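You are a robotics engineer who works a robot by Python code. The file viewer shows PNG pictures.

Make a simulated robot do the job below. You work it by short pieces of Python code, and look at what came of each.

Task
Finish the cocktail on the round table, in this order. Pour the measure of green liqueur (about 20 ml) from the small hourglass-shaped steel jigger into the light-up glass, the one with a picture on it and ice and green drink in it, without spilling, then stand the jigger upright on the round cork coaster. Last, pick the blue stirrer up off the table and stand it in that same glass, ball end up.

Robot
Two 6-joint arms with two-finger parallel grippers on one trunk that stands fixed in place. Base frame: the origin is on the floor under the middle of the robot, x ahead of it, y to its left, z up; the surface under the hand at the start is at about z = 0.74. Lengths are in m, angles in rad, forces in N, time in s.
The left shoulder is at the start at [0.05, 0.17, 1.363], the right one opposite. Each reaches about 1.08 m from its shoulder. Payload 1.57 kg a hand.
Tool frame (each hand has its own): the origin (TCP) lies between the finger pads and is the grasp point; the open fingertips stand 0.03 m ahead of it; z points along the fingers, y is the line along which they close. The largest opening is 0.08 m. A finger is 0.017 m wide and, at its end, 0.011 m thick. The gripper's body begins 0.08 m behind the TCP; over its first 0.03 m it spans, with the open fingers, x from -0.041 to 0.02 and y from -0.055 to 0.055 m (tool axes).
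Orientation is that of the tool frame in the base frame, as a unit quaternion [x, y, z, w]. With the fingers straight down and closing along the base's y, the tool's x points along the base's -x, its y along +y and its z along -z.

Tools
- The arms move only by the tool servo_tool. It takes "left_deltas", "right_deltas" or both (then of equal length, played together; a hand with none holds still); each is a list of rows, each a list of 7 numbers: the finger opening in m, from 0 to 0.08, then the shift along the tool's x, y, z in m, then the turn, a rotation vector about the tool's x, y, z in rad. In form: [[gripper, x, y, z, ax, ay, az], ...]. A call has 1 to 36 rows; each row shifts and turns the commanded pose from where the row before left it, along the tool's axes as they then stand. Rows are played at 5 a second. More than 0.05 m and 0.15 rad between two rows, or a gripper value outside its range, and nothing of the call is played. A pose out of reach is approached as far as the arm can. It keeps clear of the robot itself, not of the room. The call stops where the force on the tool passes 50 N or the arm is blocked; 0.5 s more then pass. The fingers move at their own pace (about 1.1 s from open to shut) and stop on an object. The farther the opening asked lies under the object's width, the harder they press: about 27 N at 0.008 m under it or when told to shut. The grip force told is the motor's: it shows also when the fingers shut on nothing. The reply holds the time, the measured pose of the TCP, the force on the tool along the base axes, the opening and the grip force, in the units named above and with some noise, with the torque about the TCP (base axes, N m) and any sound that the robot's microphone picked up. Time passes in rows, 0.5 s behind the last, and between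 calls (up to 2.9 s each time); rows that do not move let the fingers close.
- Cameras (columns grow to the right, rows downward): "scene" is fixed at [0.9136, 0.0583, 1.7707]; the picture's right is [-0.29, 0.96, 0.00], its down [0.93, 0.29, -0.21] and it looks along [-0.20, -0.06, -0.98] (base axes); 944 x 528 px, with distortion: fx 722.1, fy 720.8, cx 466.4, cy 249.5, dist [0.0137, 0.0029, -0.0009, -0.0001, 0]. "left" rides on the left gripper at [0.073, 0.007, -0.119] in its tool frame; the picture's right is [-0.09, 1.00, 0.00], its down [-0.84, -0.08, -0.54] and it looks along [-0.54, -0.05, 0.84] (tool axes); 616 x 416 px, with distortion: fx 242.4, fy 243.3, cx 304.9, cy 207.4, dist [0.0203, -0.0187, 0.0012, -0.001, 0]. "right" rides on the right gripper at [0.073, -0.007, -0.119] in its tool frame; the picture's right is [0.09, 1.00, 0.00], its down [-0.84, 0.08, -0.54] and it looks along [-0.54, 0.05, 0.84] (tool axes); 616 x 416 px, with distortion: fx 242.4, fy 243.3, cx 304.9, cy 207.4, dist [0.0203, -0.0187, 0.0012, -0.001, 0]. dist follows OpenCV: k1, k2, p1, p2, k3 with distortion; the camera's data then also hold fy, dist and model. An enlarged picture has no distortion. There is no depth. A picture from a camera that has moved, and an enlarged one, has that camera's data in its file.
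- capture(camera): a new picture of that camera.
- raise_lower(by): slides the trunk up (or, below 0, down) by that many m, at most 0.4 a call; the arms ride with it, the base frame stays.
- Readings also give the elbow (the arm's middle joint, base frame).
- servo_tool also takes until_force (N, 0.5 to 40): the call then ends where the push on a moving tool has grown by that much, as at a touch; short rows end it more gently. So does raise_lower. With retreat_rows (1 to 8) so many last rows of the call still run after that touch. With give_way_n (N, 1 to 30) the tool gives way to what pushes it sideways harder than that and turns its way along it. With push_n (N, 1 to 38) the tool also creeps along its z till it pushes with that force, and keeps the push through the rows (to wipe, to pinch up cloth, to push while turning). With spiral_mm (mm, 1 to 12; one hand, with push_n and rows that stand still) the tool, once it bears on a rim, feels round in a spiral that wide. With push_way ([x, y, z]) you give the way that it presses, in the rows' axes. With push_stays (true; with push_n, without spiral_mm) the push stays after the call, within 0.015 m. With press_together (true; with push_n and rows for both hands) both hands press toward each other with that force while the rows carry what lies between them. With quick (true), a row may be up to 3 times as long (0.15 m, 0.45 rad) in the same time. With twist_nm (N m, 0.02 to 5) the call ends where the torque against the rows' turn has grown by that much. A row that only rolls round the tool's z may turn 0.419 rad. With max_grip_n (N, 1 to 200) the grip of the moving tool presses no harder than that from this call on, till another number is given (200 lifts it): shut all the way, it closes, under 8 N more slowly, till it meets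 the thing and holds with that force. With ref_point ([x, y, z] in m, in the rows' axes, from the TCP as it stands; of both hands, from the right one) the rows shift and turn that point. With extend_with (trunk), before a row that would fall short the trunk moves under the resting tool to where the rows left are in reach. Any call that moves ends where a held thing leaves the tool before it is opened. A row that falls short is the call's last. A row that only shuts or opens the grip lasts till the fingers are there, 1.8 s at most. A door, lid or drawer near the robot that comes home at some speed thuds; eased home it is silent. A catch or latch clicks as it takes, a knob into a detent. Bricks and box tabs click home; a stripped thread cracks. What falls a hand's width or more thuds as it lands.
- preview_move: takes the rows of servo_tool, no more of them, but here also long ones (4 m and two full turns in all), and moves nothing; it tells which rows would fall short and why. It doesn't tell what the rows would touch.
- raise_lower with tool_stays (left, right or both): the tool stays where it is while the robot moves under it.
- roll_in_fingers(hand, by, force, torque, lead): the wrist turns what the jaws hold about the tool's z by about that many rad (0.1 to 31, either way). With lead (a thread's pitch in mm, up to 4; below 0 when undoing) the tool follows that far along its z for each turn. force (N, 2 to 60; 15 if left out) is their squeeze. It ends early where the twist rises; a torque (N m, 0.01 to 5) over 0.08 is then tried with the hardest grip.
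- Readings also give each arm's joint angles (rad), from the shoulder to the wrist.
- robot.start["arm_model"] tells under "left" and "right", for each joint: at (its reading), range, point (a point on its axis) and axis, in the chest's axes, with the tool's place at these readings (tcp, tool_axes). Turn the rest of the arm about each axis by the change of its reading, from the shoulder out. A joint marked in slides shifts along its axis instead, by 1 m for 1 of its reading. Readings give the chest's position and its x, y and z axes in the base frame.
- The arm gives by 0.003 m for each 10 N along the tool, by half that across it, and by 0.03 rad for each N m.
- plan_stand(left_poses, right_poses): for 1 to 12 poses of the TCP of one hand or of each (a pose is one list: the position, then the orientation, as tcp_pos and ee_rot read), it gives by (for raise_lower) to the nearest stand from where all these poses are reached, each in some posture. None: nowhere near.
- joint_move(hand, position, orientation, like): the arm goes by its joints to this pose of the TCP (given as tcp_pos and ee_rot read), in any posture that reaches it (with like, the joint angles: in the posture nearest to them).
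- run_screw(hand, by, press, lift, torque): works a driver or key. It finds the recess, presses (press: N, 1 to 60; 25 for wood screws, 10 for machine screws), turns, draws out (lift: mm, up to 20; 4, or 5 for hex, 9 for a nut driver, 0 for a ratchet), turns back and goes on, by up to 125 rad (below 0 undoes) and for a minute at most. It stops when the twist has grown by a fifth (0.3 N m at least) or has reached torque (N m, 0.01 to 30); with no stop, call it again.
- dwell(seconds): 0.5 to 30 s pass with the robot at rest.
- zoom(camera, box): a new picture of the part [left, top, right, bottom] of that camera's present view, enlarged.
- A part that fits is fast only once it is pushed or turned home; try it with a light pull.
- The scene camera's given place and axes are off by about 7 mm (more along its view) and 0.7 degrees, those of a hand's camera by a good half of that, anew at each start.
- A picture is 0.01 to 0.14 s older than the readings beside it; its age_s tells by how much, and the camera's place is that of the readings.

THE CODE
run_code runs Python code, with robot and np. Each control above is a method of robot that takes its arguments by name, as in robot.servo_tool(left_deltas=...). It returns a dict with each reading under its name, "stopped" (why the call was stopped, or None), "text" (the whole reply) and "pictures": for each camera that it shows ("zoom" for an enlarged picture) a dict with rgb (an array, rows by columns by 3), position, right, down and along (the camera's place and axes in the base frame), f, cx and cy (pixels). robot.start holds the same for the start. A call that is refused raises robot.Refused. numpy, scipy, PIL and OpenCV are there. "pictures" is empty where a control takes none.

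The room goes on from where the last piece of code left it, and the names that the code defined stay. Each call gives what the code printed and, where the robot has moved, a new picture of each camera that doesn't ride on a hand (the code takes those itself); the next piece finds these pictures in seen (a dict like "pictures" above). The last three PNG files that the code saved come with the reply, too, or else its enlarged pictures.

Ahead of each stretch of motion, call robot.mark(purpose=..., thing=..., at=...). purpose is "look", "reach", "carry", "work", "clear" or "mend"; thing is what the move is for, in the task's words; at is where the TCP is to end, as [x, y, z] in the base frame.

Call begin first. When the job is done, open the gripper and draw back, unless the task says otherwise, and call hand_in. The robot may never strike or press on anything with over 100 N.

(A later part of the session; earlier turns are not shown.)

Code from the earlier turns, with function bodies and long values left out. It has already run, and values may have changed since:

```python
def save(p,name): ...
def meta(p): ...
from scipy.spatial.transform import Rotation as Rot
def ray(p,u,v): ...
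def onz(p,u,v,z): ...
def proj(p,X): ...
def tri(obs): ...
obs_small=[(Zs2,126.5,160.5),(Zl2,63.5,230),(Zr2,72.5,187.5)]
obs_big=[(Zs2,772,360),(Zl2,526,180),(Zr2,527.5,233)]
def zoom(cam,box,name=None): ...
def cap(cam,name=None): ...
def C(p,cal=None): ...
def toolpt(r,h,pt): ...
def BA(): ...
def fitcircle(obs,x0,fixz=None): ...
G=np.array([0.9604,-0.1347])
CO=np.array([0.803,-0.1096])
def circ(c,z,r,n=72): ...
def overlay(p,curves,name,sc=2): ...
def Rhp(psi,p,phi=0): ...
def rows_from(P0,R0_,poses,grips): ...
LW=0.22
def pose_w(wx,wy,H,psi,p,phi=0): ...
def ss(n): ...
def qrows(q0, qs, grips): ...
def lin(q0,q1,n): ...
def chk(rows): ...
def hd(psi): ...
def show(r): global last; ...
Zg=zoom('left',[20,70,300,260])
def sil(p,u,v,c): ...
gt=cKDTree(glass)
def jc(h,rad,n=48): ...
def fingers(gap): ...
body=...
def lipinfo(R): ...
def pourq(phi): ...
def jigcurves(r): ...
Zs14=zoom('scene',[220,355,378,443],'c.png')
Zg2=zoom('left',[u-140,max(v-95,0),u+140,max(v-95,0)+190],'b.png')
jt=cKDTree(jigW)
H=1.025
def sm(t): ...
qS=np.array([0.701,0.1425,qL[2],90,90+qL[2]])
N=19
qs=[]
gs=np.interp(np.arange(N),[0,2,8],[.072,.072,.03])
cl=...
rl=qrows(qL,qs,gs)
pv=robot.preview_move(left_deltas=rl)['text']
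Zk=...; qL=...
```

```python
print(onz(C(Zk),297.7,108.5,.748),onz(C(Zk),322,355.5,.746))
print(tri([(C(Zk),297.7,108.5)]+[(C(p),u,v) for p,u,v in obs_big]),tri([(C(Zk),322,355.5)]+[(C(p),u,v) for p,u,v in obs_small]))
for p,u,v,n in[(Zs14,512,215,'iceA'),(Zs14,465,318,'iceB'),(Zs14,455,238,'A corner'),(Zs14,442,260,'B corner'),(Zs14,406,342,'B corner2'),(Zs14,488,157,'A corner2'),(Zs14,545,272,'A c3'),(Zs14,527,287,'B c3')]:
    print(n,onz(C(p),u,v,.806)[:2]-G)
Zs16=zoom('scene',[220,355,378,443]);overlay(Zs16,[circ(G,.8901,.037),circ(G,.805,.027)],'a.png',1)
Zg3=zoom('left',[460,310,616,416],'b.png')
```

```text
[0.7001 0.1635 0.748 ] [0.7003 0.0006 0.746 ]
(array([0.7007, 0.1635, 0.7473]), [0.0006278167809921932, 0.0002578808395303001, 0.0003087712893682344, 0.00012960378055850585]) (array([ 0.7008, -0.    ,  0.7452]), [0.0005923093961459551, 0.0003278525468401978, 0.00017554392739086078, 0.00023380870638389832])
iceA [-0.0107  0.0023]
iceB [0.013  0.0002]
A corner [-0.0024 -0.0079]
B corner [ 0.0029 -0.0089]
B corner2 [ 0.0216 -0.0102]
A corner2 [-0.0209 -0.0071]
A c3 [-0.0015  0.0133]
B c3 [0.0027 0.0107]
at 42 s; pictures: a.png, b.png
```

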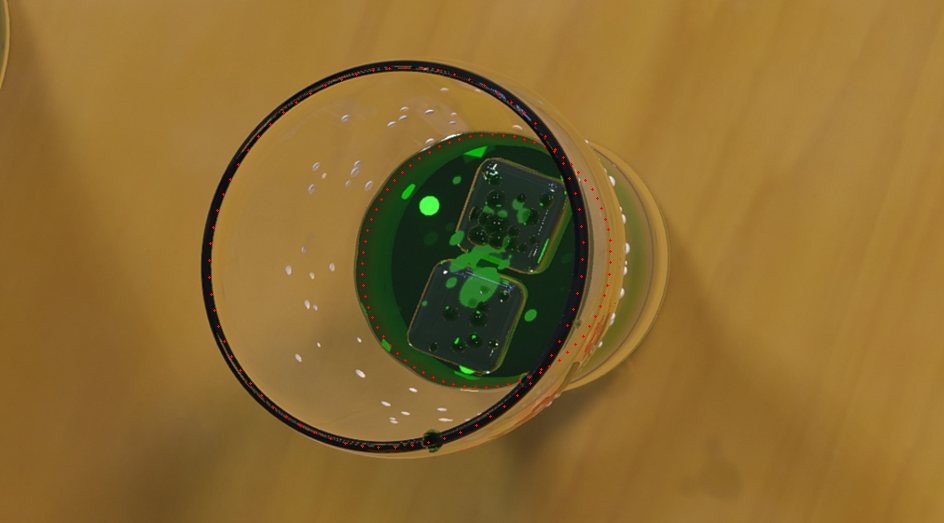

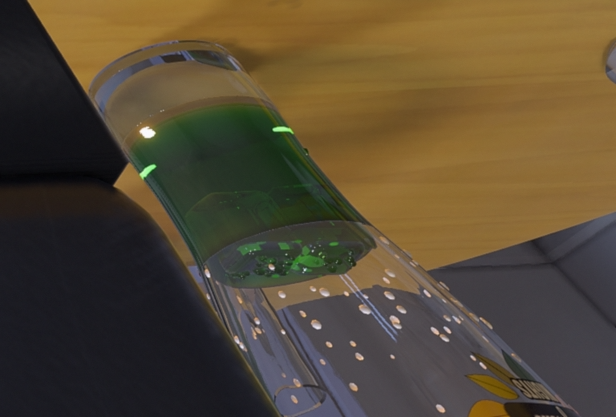

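```python
r=robot.raise_lower(by=-0.0332,until_force=4);show(r)
Zk2=zoom('left',[220,110,400,320],'a.png')
if r['left_force'][2]<4:
    r=robot.servo_tool(left_deltas=[[0.0,0,0,0,0,0,0]],max_grip_n=16);show(r)
    Zk3=zoom('left',[220,110,400,320],'b.png');Zs17=zoom('scene',[440,215,640,330],'c.png')
```

```text
stopped None
time 44.3
left_tcp_pos [0.703, 0.1431, 0.7712]
left_ee_rot [0.707, 0.708, 0.003, 0.001]
left_force [-0.3, -1.0, 0.4]
left_wrist_torque [-0.02, -0.03, -0.01]
left_finger_gap 0.0314
left_finger_force 0.0
left_joint angles [-0.042, 0.0, 0.117, 0.136, -0.002, -1.567, -1.525]
right_tcp_pos [0.4524, -0.2768, 0.7716]
right_force [-0.4, 0.0, -0.3]
right_joint angles [0.258, 0.0, 0.002, 0.014, 0.0, -1.571, -0.258]
trunk travel left (down, up) [-0.497, 0.473]
chest position [-0.0003, -0.001, 0.9906]
wrist [0.7018 0.1425 0.9912] heading 26.60554288730725 pitch 89.63783236963843
stopped None
time 46.9
left_tcp_pos [0.7016, 0.1416, 0.7721]
left_ee_rot [0.707, 0.708, 0.002, 0.0]
left_force [0.2, -0.5, 0.1]
left_mean force [0.03, 0.0, -0.07]
left_wrist_torque [-0.02, -0.02, -0.03]
left_finger_gap 0.0053
left_finger_force 16.7
left_joint angles [-0.042, 0.0, 0.117, 0.134, -0.002, -1.569, -1.525]
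right_tcp_pos [0.4524, -0.2767, 0.7718]
right_force [-0.7, 0.0, -0.7]
right_mean force [-0.22, 0.06, 0.08]
right_joint angles [0.258, 0.0, 0.002, 0.014, 0.0, -1.571, -0.258]
left joints allow a turn about the tool's z of [1.396, -4.538]
trunk travel left (down, up) [-0.497, 0.473]
chest position [-0.0003, -0.001, 0.9908]
wrist [0.701  0.141  0.9921] heading 45.04049171022926 pitch 89.77094462105215
at 47 s; pictures: scene, a.png, b.png, c.png
```

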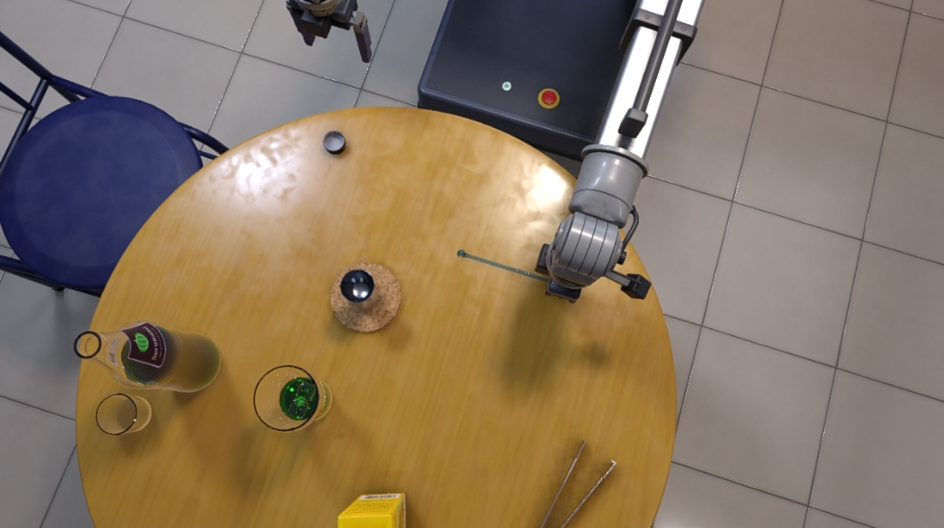

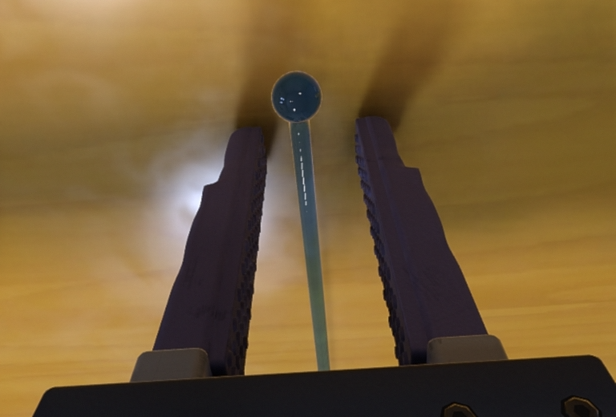

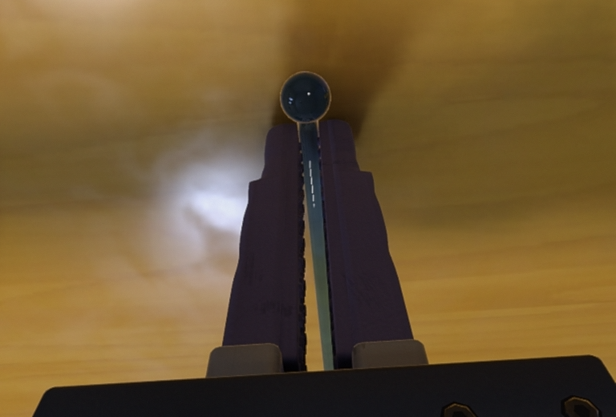

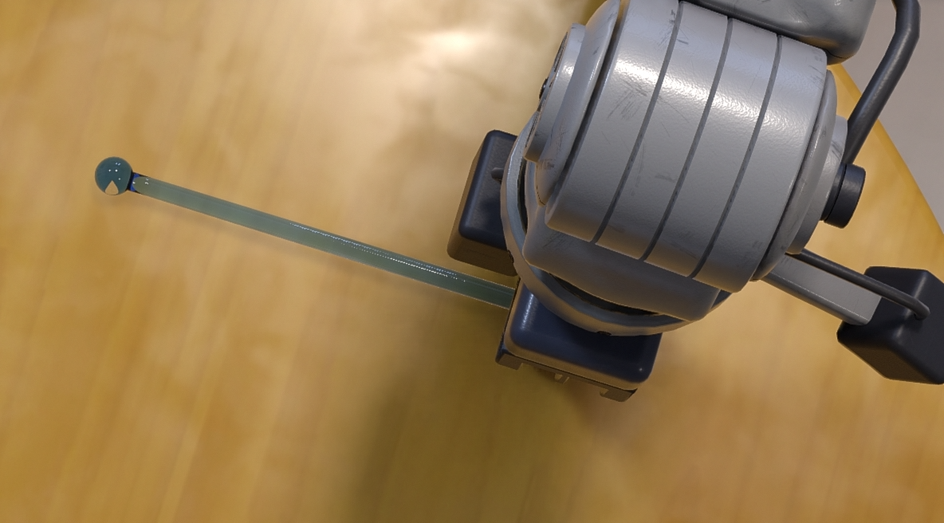

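```python
bead=np.array([-.1427,0,.026]);ball=np.array([.021,0,.0237]);rod=np.linspace(bead,ball,40)
T=G+np.array([-.001,-.0165]);HS=1.062;PF=3.
Rf=Rhp(PF,0.8,180);wf=T-Rf.apply(bead+[0,0,LW])[:2]
robot.mark(purpose='carry',thing='blue stirrer into the light-up glass',at=pose_w(*wf,.918,PF,.8,180)[0].tolist())
r=robot.raise_lower(by=HS-.9917);show(r)
Zk4=zoom('left',[220,110,400,320]);overlay(Zk4,[toolpt(r,'left',rod)],'a.png');Zs18=zoom('scene',[440,205,640,320]);overlay(Zs18,[toolpt(r,'left',rod)],'b.png',1)
Rs=Rhp(*qL[2:]);rv=(Rs.inv()*Rf).as_rotvec();print(np.linalg.norm(rv),wf)
N=27;poses=[]
for i in range(1,N+1):
    a,b=sm(i/22),sm((i-3)/24);R=Rs*Rot.from_rotvec(rv*a);w=qL[:2]+(wf-qL[:2])*b
    poses.append((np.array([*w,HS])+R.apply([0,0,LW]),R))
for P,R in poses: print(P+R.apply(bead),round(jt.query(P+R.apply(rod))[0].min(),3),round(gt.query(P+R.apply(rod))[0].min(),3))
rl=rows_from(*pose_w(*qL[:2],HS,*qL[2:]),poses,0.0);print(chk(rl),robot.preview_move(left_deltas=rl)['text'])
```

```text
stopped None
time 48.3
left_tcp_pos [0.7012, 0.1426, 0.8405]
left_ee_rot [0.707, 0.708, 0.002, 0.0]
left_force [0.1, -0.6, -0.5]
left_wrist_torque [-0.02, 0.0, -0.03]
left_finger_gap 0.0053
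left_finger_force 16.9
left_joint angles [-0.042, 0.0, 0.117, 0.134, -0.002, -1.569, -1.525]
right_tcp_pos [0.4527, -0.276, 0.8413]
right_force [-0.3, 0.1, 0.1]
right_joint angles [0.257, 0.0, 0.002, 0.014, 0.0, -1.571, -0.257]
trunk travel left (down, up) [-0.568, 0.402]
chest position [0.0006, -0.0008, 1.0624]
wrist [0.7006 0.142  1.0605] heading 45.04049171022926 pitch 89.77094462105215
2.0561096996635224 [ 0.7158 -0.164 ]
[0.7017 0.0016 0.815 ] 0.13 0.256
[0.7039 0.0068 0.8121] 0.133 0.257
[0.7077 0.0151 0.8078] 0.138 0.258
[0.7134 0.0246 0.8028] 0.144 0.259
[0.7213 0.0335 0.7977] 0.148 0.259
[0.7318 0.0415 0.7932] 0.152 0.256
[0.7447 0.0483 0.7901] 0.153 0.251
[0.7601 0.0535 0.7889] 0.153 0.243
[0.7777 0.0565 0.7902] 0.153 0.233
[0.797  0.0569 0.7942] 0.151 0.219
[0.8174 0.0542 0.801 ] 0.147 0.203
[0.8383 0.0482 0.8104] 0.142 0.185
[0.8588 0.0388 0.8221] 0.137 0.165
[0.8784 0.0261 0.8354] 0.133 0.143
[0.8963 0.0105 0.8496] 0.131 0.119
[ 0.9122 -0.0074  0.864 ] 0.13 0.096
[ 0.9258 -0.0269  0.8778] 0.132 0.073
[ 0.9369 -0.0471  0.8903] 0.136 0.053
[ 0.9456 -0.067   0.9009] 0.141 0.034
[ 0.9519 -0.0858  0.909 ] 0.147 0.022
[ 0.956  -0.1027  0.9141] 0.151 0.024
[ 0.9577 -0.1168  0.9159] 0.154 0.031
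[ 0.9583 -0.1285  0.9159] 0.155 0.039
[ 0.9588 -0.138   0.9159] 0.157 0.041
[ 0.9591 -0.1452  0.9159] 0.158 0.036
[ 0.9593 -0.1496  0.9159] 0.159 0.033
[ 0.9594 -0.1512  0.9159] 0.16 0.032
(27, np.float64(0.0346), np.float64(0.1398)) every row is in reach
at 48 s; pictures: scene, a.png, b.png
```

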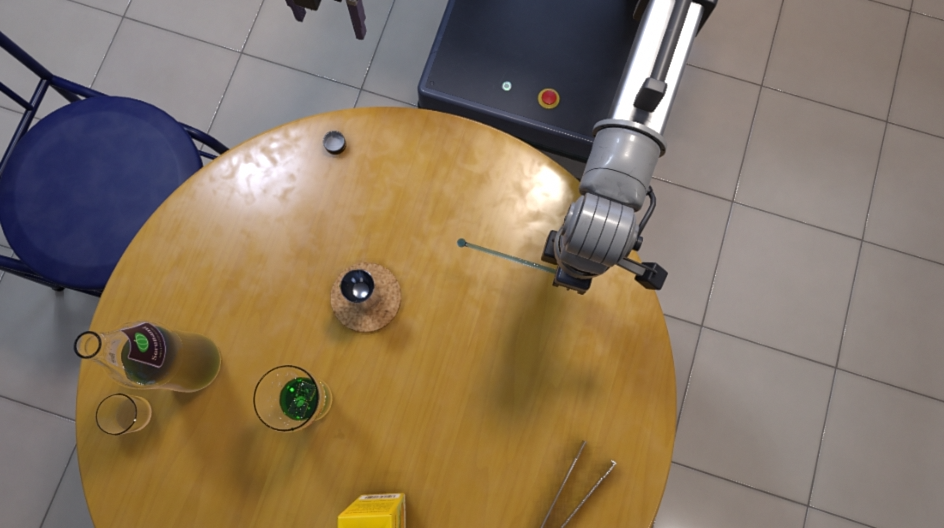

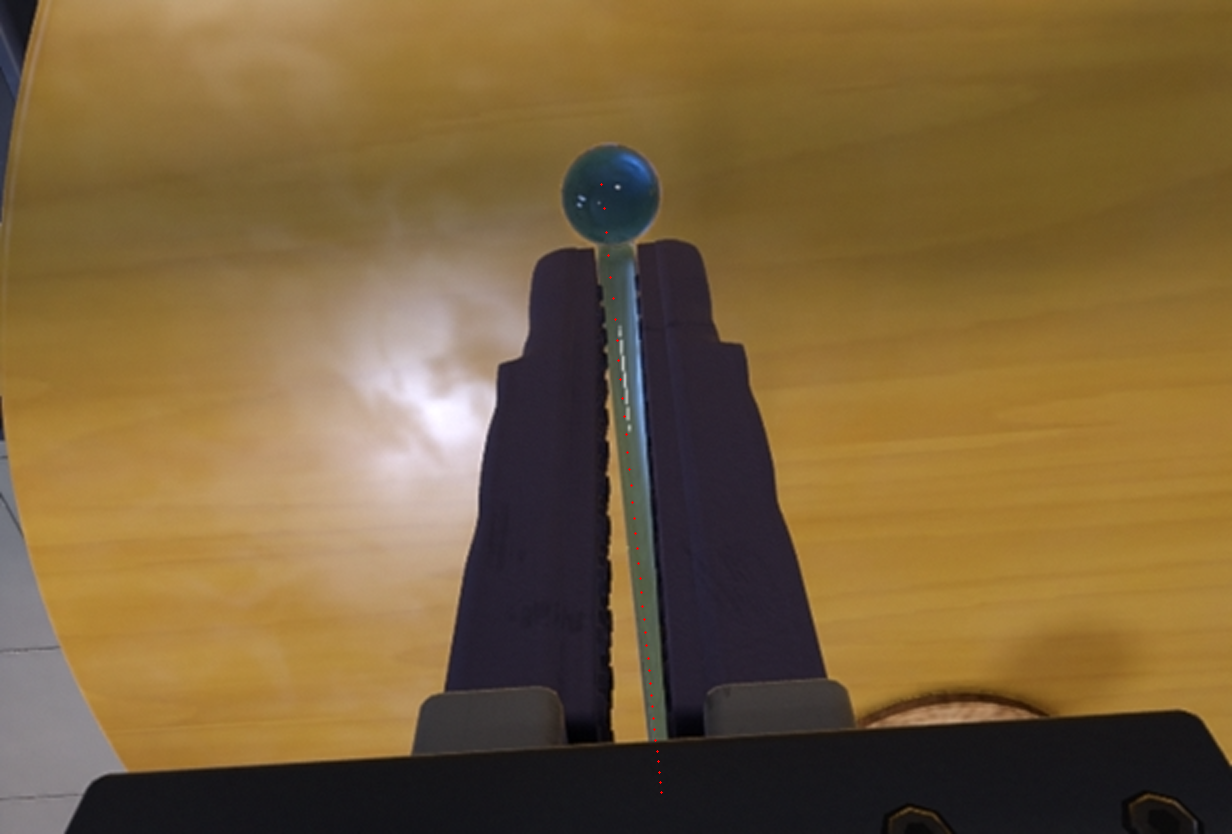

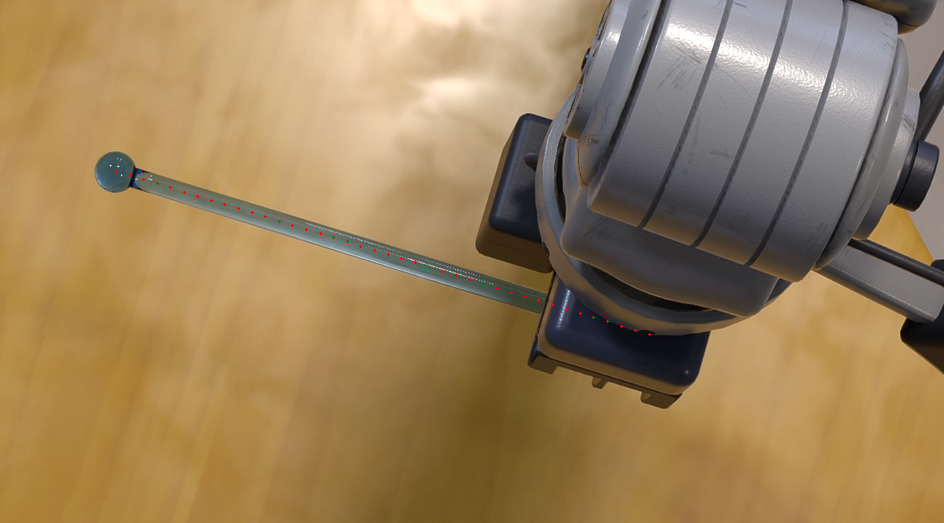

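```python
N=28;poses=[]
for i in range(1,N+1):
    a,b=sm(i/22),sm((i-4)/24);R=Rs*Rot.from_rotvec(rv*a);w=qL[:2]+(wf-qL[:2])*b
    poses.append((np.array([*w,HS])+R.apply([0,0,LW]),R))
print(min(gt.query(P+R.apply(rod))[0].min() for P,R in poses))
rl=rows_from(*pose_w(*qL[:2],HS,*qL[2:]),poses,0.0);pv=robot.preview_move(left_deltas=rl)['text'];print(chk(rl),pv)
if pv.startswith('every'):
    r=robot.servo_tool(left_deltas=rl);show(r);qL=np.array([*wf,PF,.8,180])
    print('bead',toolpt(r,'left',bead),'ball',toolpt(r,'left',ball),T)
    Zk5=zoom('left',[220,110,400,320]);overlay(Zk5,[toolpt(r,'left',rod)],'a.png',1)
    Zs19=zoom('scene',[170,340,370,455]);overlay(Zs19,[toolpt(r,'left',rod),circ(G,.8901,.037)],'b.png',1)
```

```text
0.025684570550644523
(28, np.float64(0.0344), np.float64(0.1398)) every row is in reach
stopped None
time 54.9
left_tcp_pos [0.9351, -0.1528, 1.0592]
left_ee_rot [0.711, 0.016, 0.703, -0.018]
left_force [-0.2, -0.4, -0.1]
left_wrist_torque [0.04, 0.0, 0.0]
left_finger_gap 0.0053
left_finger_force 16.7
left_joint angles [-0.464, 0.0, 0.164, 0.18, -1.546, -0.515, -1.593]
right_tcp_pos [0.4534, -0.2769, 0.8419]
right_force [0.5, -0.6, -0.1]
right_joint angles [0.258, 0.0, 0.002, 0.014, 0.0, -1.571, -0.258]
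left joints allow a turn about the tool's z of [1.396, -4.538]
trunk travel left (down, up) [-0.568, 0.402]
chest position [0.0006, -0.0013, 1.0628]
wrist [ 0.7154 -0.1634  1.0617] heading 2.7558512154176538 pitch 0.644047657244447
bead [ 0.9594 -0.1512  0.9162] ball [ 0.959  -0.1517  1.0799] [ 0.9594 -0.1512]
at 55 s; pictures: scene, a.png, b.png
```

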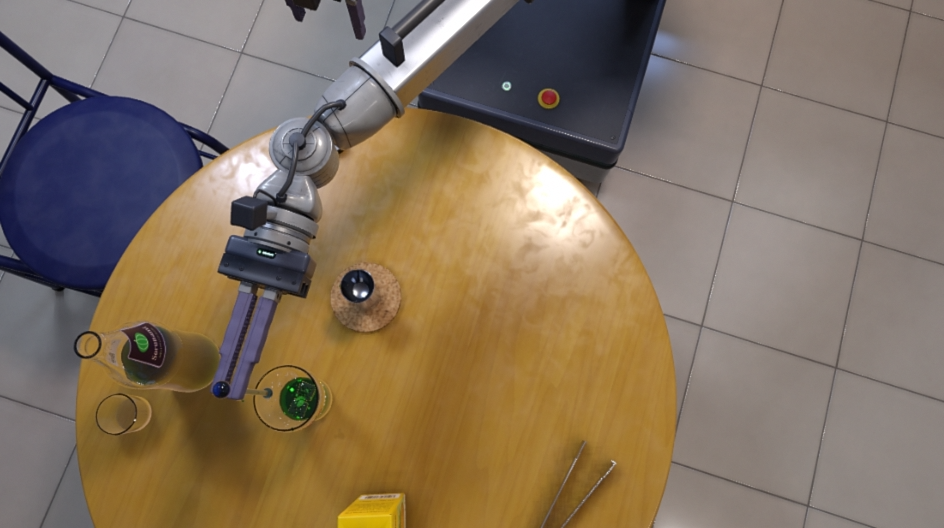

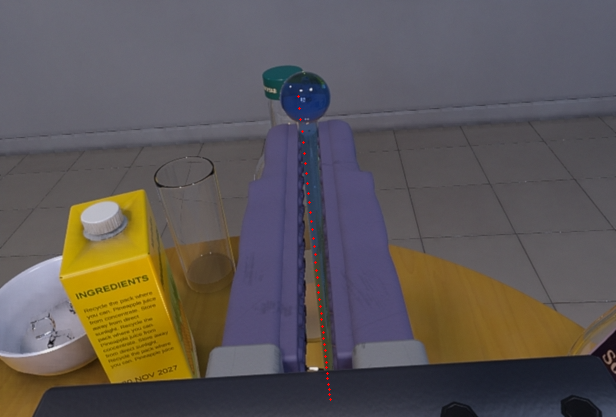

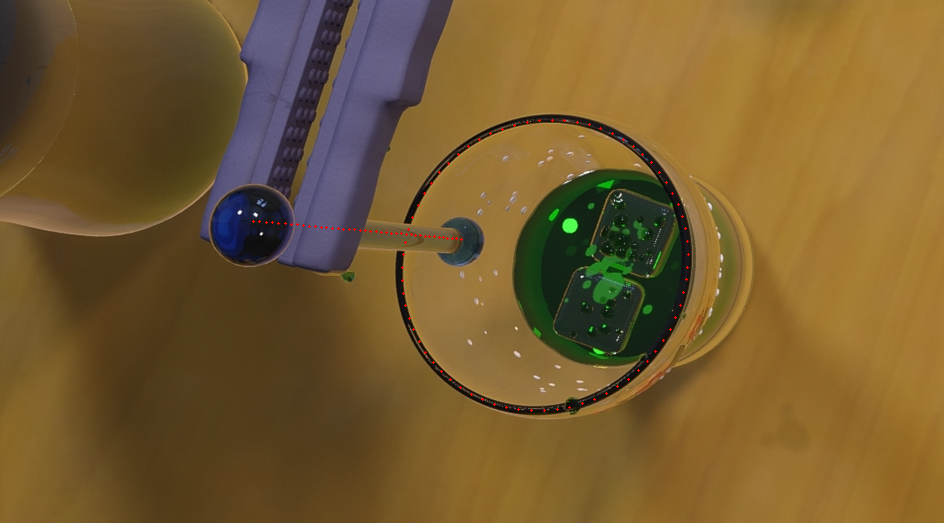

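```python
print('floor',sil(Zg3,133,152,G),sil(Zg3,268,108,G),sil(Zg,470/2,215/2,G),sil(Zg,745/2,238/2,G),'level',sil(Zg3,204,268,G),sil(Zg3,376,238,G))
r=robot.raise_lower(by=-0.095);show(r)
if r['stopped'] is None:
    r=robot.raise_lower(by=-0.052,until_force=2.0);show(r)
print('bead',toolpt(r,'left',bead))
Zk6=zoom('left',[190,110,450,320],'a.png')
Zs20=zoom('scene',[200,340,400,455]);overlay(Zs20,[toolpt(r,'left',rod),circ(G,.8901,.037)],'b.png',1)
```

```text
floor (np.float64(0.7624542757449949), np.float64(0.026436225414973286)) (np.float64(0.7622736912017636), np.float64(0.0261426046735668)) (np.float64(0.7647969532482918), np.float64(0.028706163908326088)) (np.float64(0.7654599162327549), np.float64(0.026992299688640434)) level (np.float64(0.8041515333368381), np.float64(0.027651169373598145)) (np.float64(0.8079753420352465), np.float64(0.02634354701008636))
stopped None
time 56.6
left_tcp_pos [0.9355, -0.1521, 0.9645]
left_ee_rot [0.711, 0.017, 0.703, -0.018]
left_force [-0.3, -0.4, -1.8]
left_wrist_torque [-0.01, -0.02, 0.0]
left_finger_gap 0.0053
left_finger_force 16.8
left_joint angles [-0.464, 0.0, 0.164, 0.18, -1.548, -0.515, -1.592]
right_tcp_pos [0.4518, -0.2759, 0.7471]
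right_force [0.0, 0.0, -0.3]
right_joint angles [0.258, 0.0, 0.002, 0.014, 0.0, -1.571, -0.258]
trunk travel left (down, up) [-0.473, 0.497]
chest position [0.001, 0.0001, 0.9677]
wrist [ 0.7158 -0.163   0.967 ] heading 2.8363926076495005 pitch 0.6459166422410997
stopped the force on the tool changed by as much as was asked; the commanded pose is now the measured one
time 60.2
left_tcp_pos [0.9344, -0.1523, 0.9159]
left_ee_rot [0.711, 0.016, 0.703, -0.018]
left_force [-0.9, 0.1, 0.6]
left_wrist_torque [-0.02, -0.05, 0.04]
left_finger_gap 0.0053
left_finger_force 17.1
left_joint angles [-0.464, 0.0, 0.164, 0.18, -1.546, -0.513, -1.593]
right_tcp_pos [0.4513, -0.2768, 0.6986]
right_force [-0.3, 0.2, 0.3]
right_joint angles [0.258, 0.0, 0.003, 0.014, 0.0, -1.571, -0.258]
trunk travel left (down, up) [-0.425, 0.545]
chest position [0.0003, -0.0005, 0.9188]
wrist [ 0.7147 -0.1629  0.9184] heading 2.7558512154176538 pitch 0.644047657244447
bead [ 0.9587 -0.1507  0.7729]
at 60 s; pictures: scene, a.png, b.png
```

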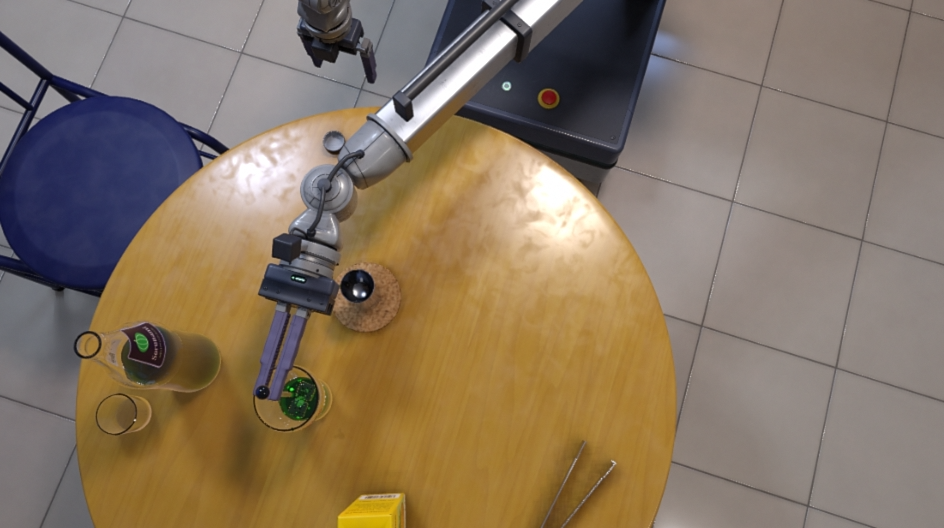

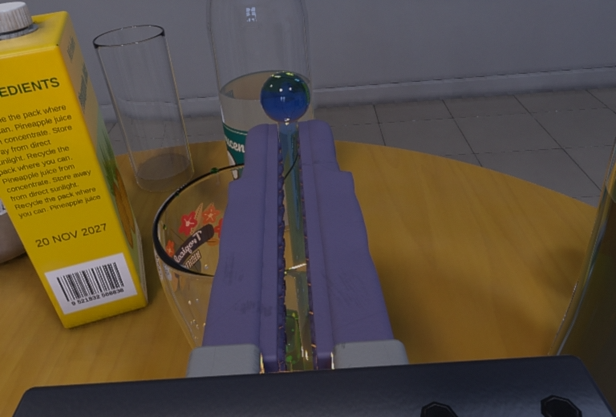

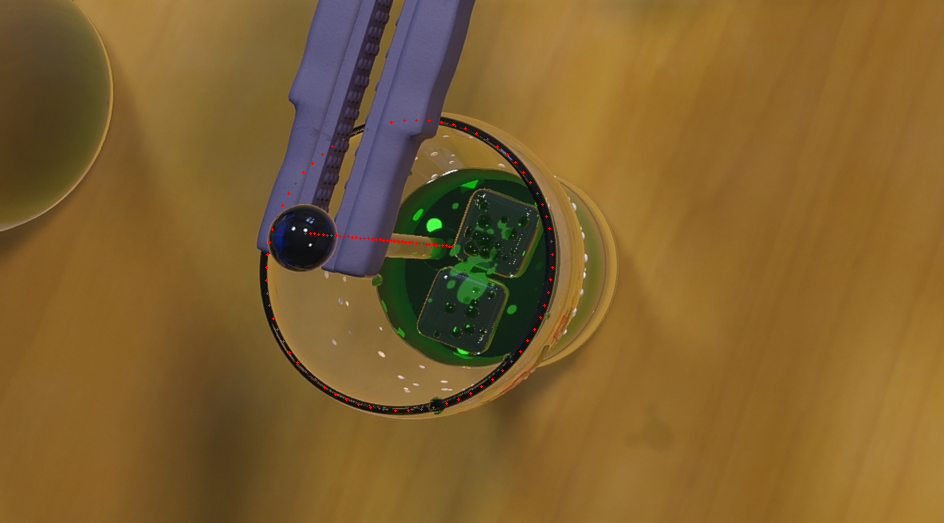

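```python
robot.mark(purpose='clear',thing='blue stirrer',at=[0.85,-0.157,1.0])
r=robot.servo_tool(left_deltas=[[g,0,0,0,0,0,0] for g in(.014,.026,.04,.055)]);show(r)
Zk7=zoom('left',[190,110,450,320],'a.png')
Zs21=zoom('scene',[200,340,400,455]);overlay(Zs21,[circ(G,.8901,.037)],'b.png',1)
```

```text
stopped None
time 62.7
left_tcp_pos [0.9344, -0.1526, 0.9157]
left_ee_rot [0.712, 0.016, 0.702, -0.02]
left_force [0.9, 0.1, 0.3]
left_mean force [0.14, -0.12, 0.03]
left_wrist_torque [-0.02, -0.01, -0.01]
left_finger_gap 0.0555
left_finger_force 0.1
left_joint angles [-0.464, 0.0, 0.164, 0.18, -1.546, -0.515, -1.597]
right_tcp_pos [0.4513, -0.2763, 0.6985]
right_force [-0.9, 0.4, -0.4]
right_mean force [0.07, -0.09, -0.06]
right_joint angles [0.257, 0.0, 0.002, 0.014, 0.0, -1.571, -0.257]
left joints allow a turn about the tool's z of [1.396, -4.538]
trunk travel left (down, up) [-0.425, 0.545]
chest position [0.0003, -0.0006, 0.9187]
wrist [ 0.7147 -0.1638  0.9188] heading 2.9192458953510503 pitch 0.8016140399723386
at 63 s; pictures: scene, a.png, b.png
```

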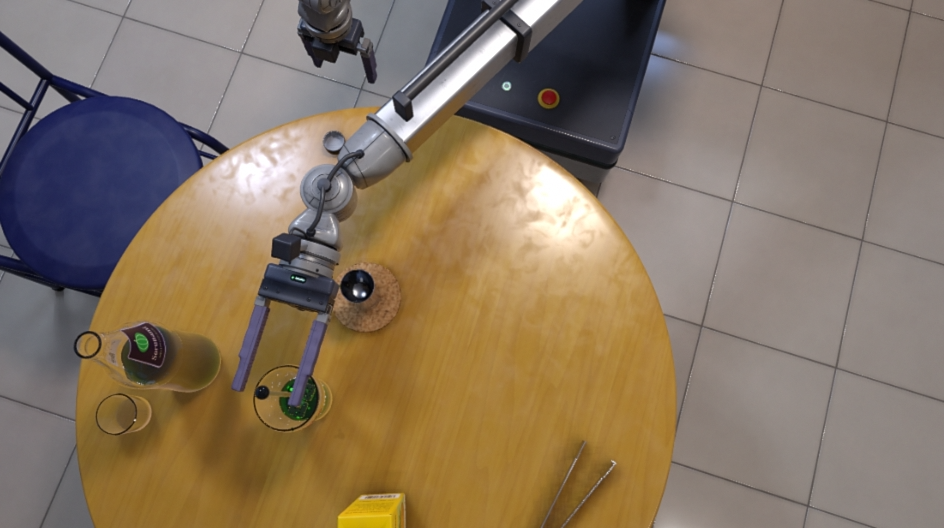

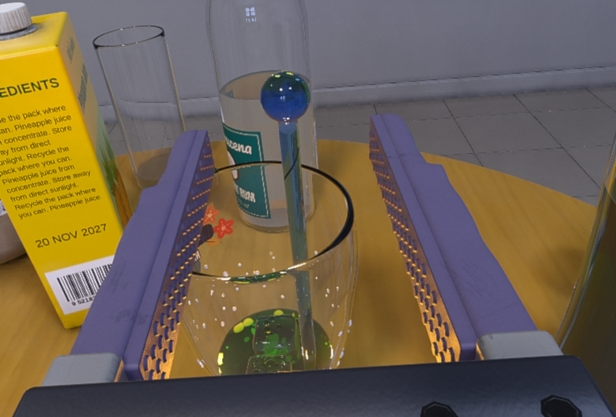

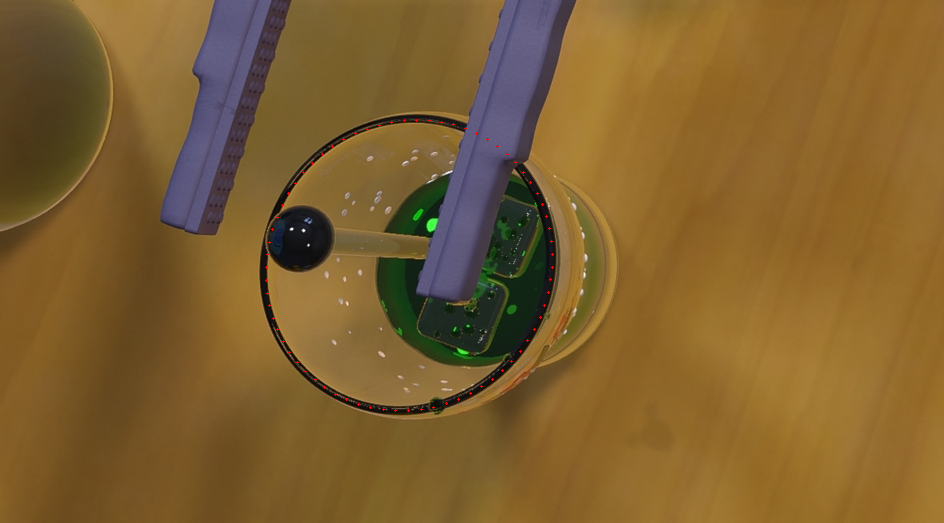

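```python
q1=qL.copy();q1[:2]-=hd(PF)*0.09
rl=qrows(qL,lin(qL,q1,6),np.linspace(.06,.08,6));pv=robot.preview_move(left_deltas=rl)['text'];print(chk(rl),pv)
if pv.startswith('every'):
    r=robot.servo_tool(left_deltas=rl);show(r)
    r=robot.raise_lower(by=0.10);show(r)
Zk8=zoom('left',[190,170,430,330],'a.png')
Zs22=zoom('scene',[200,240,480,460]);overlay(Zs22,[circ(G,.8901,.037),circ(CO,.745,.05),circ(CO,.8382,.0221)],'b.png',1)
```

```text
(6, np.float64(0.0217), np.float64(0.0)) every row is in reach
stopped None
time 64.4
left_tcp_pos [0.8457, -0.156, 0.9159]
left_ee_rot [0.712, 0.018, 0.702, -0.017]
left_force [0.3, 0.3, -0.8]
left_wrist_torque [0.0, 0.01, -0.01]
left_finger_gap 0.0799
left_finger_force 0.0
left_joint angles [-0.531, 0.0, 0.126, 0.141, -1.545, -0.578, -1.592]
right_tcp_pos [0.4512, -0.2763, 0.6985]
right_force [-1.1, -0.4, -0.1]
right_joint angles [0.257, 0.0, 0.002, 0.014, 0.0, -1.571, -0.257]
left joints allow a turn about the tool's z of [1.396, -4.538]
trunk travel left (down, up) [-0.425, 0.545]
chest position [0.0002, -0.0005, 0.9187]
wrist [ 0.626  -0.1669  0.919 ] heading 2.835413836335736 pitch 0.8119017591187943
stopped None
time 66.1
left_tcp_pos [0.8445, -0.157, 1.0155]
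left_ee_rot [0.712, 0.017, 0.702, -0.017]
left_force [-1.2, 0.6, 1.3]
left_wrist_torque [0.02, -0.01, -0.01]
left_finger_gap 0.0799
left_finger_force 0.1
left_joint angles [-0.531, 0.0, 0.126, 0.141, -1.546, -0.579, -1.59]
right_tcp_pos [0.4532, -0.276, 0.7996]
right_force [0.1, -0.4, 0.7]
right_joint angles [0.257, 0.0, 0.002, 0.014, 0.0, -1.571, -0.257]
trunk travel left (down, up) [-0.525, 0.445]
chest position [0.0006, 0.0005, 1.0185]
wrist [ 0.6248 -0.1676  1.0186] heading 2.7549908334341433 pitch 0.8099252687650086
at 66 s; pictures: scene, a.png, b.png
```

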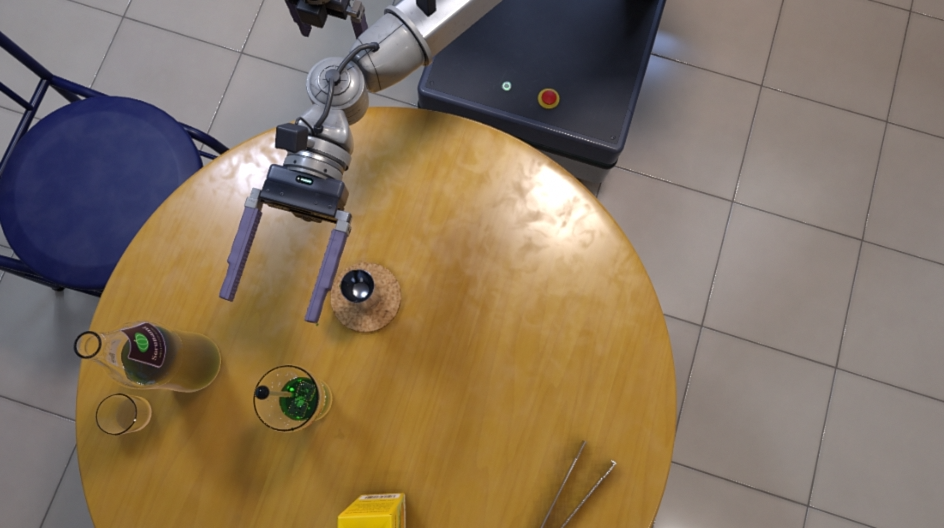

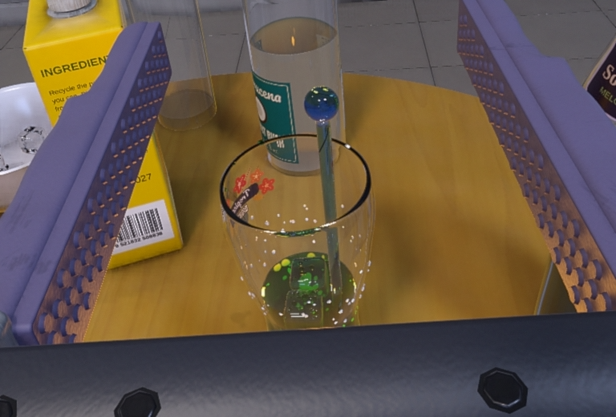

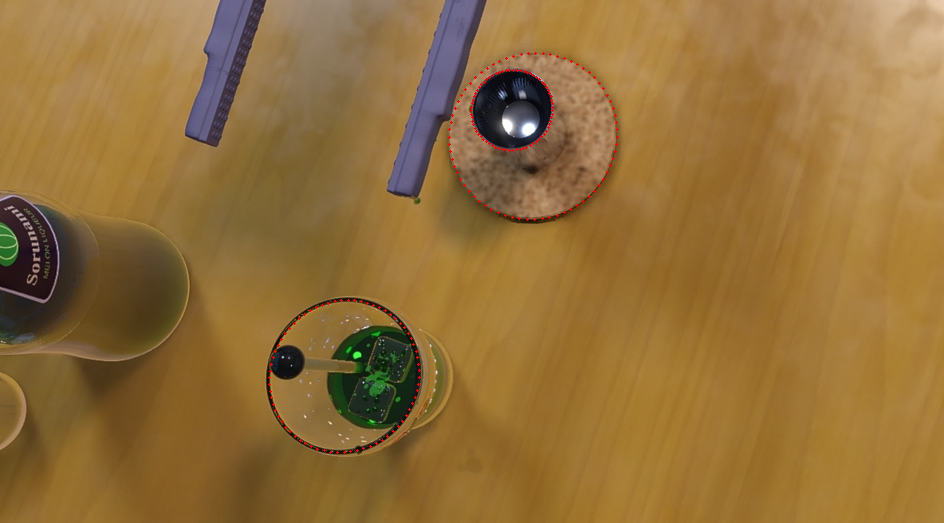

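Request:
hand_in()

```text
Handed in.
```

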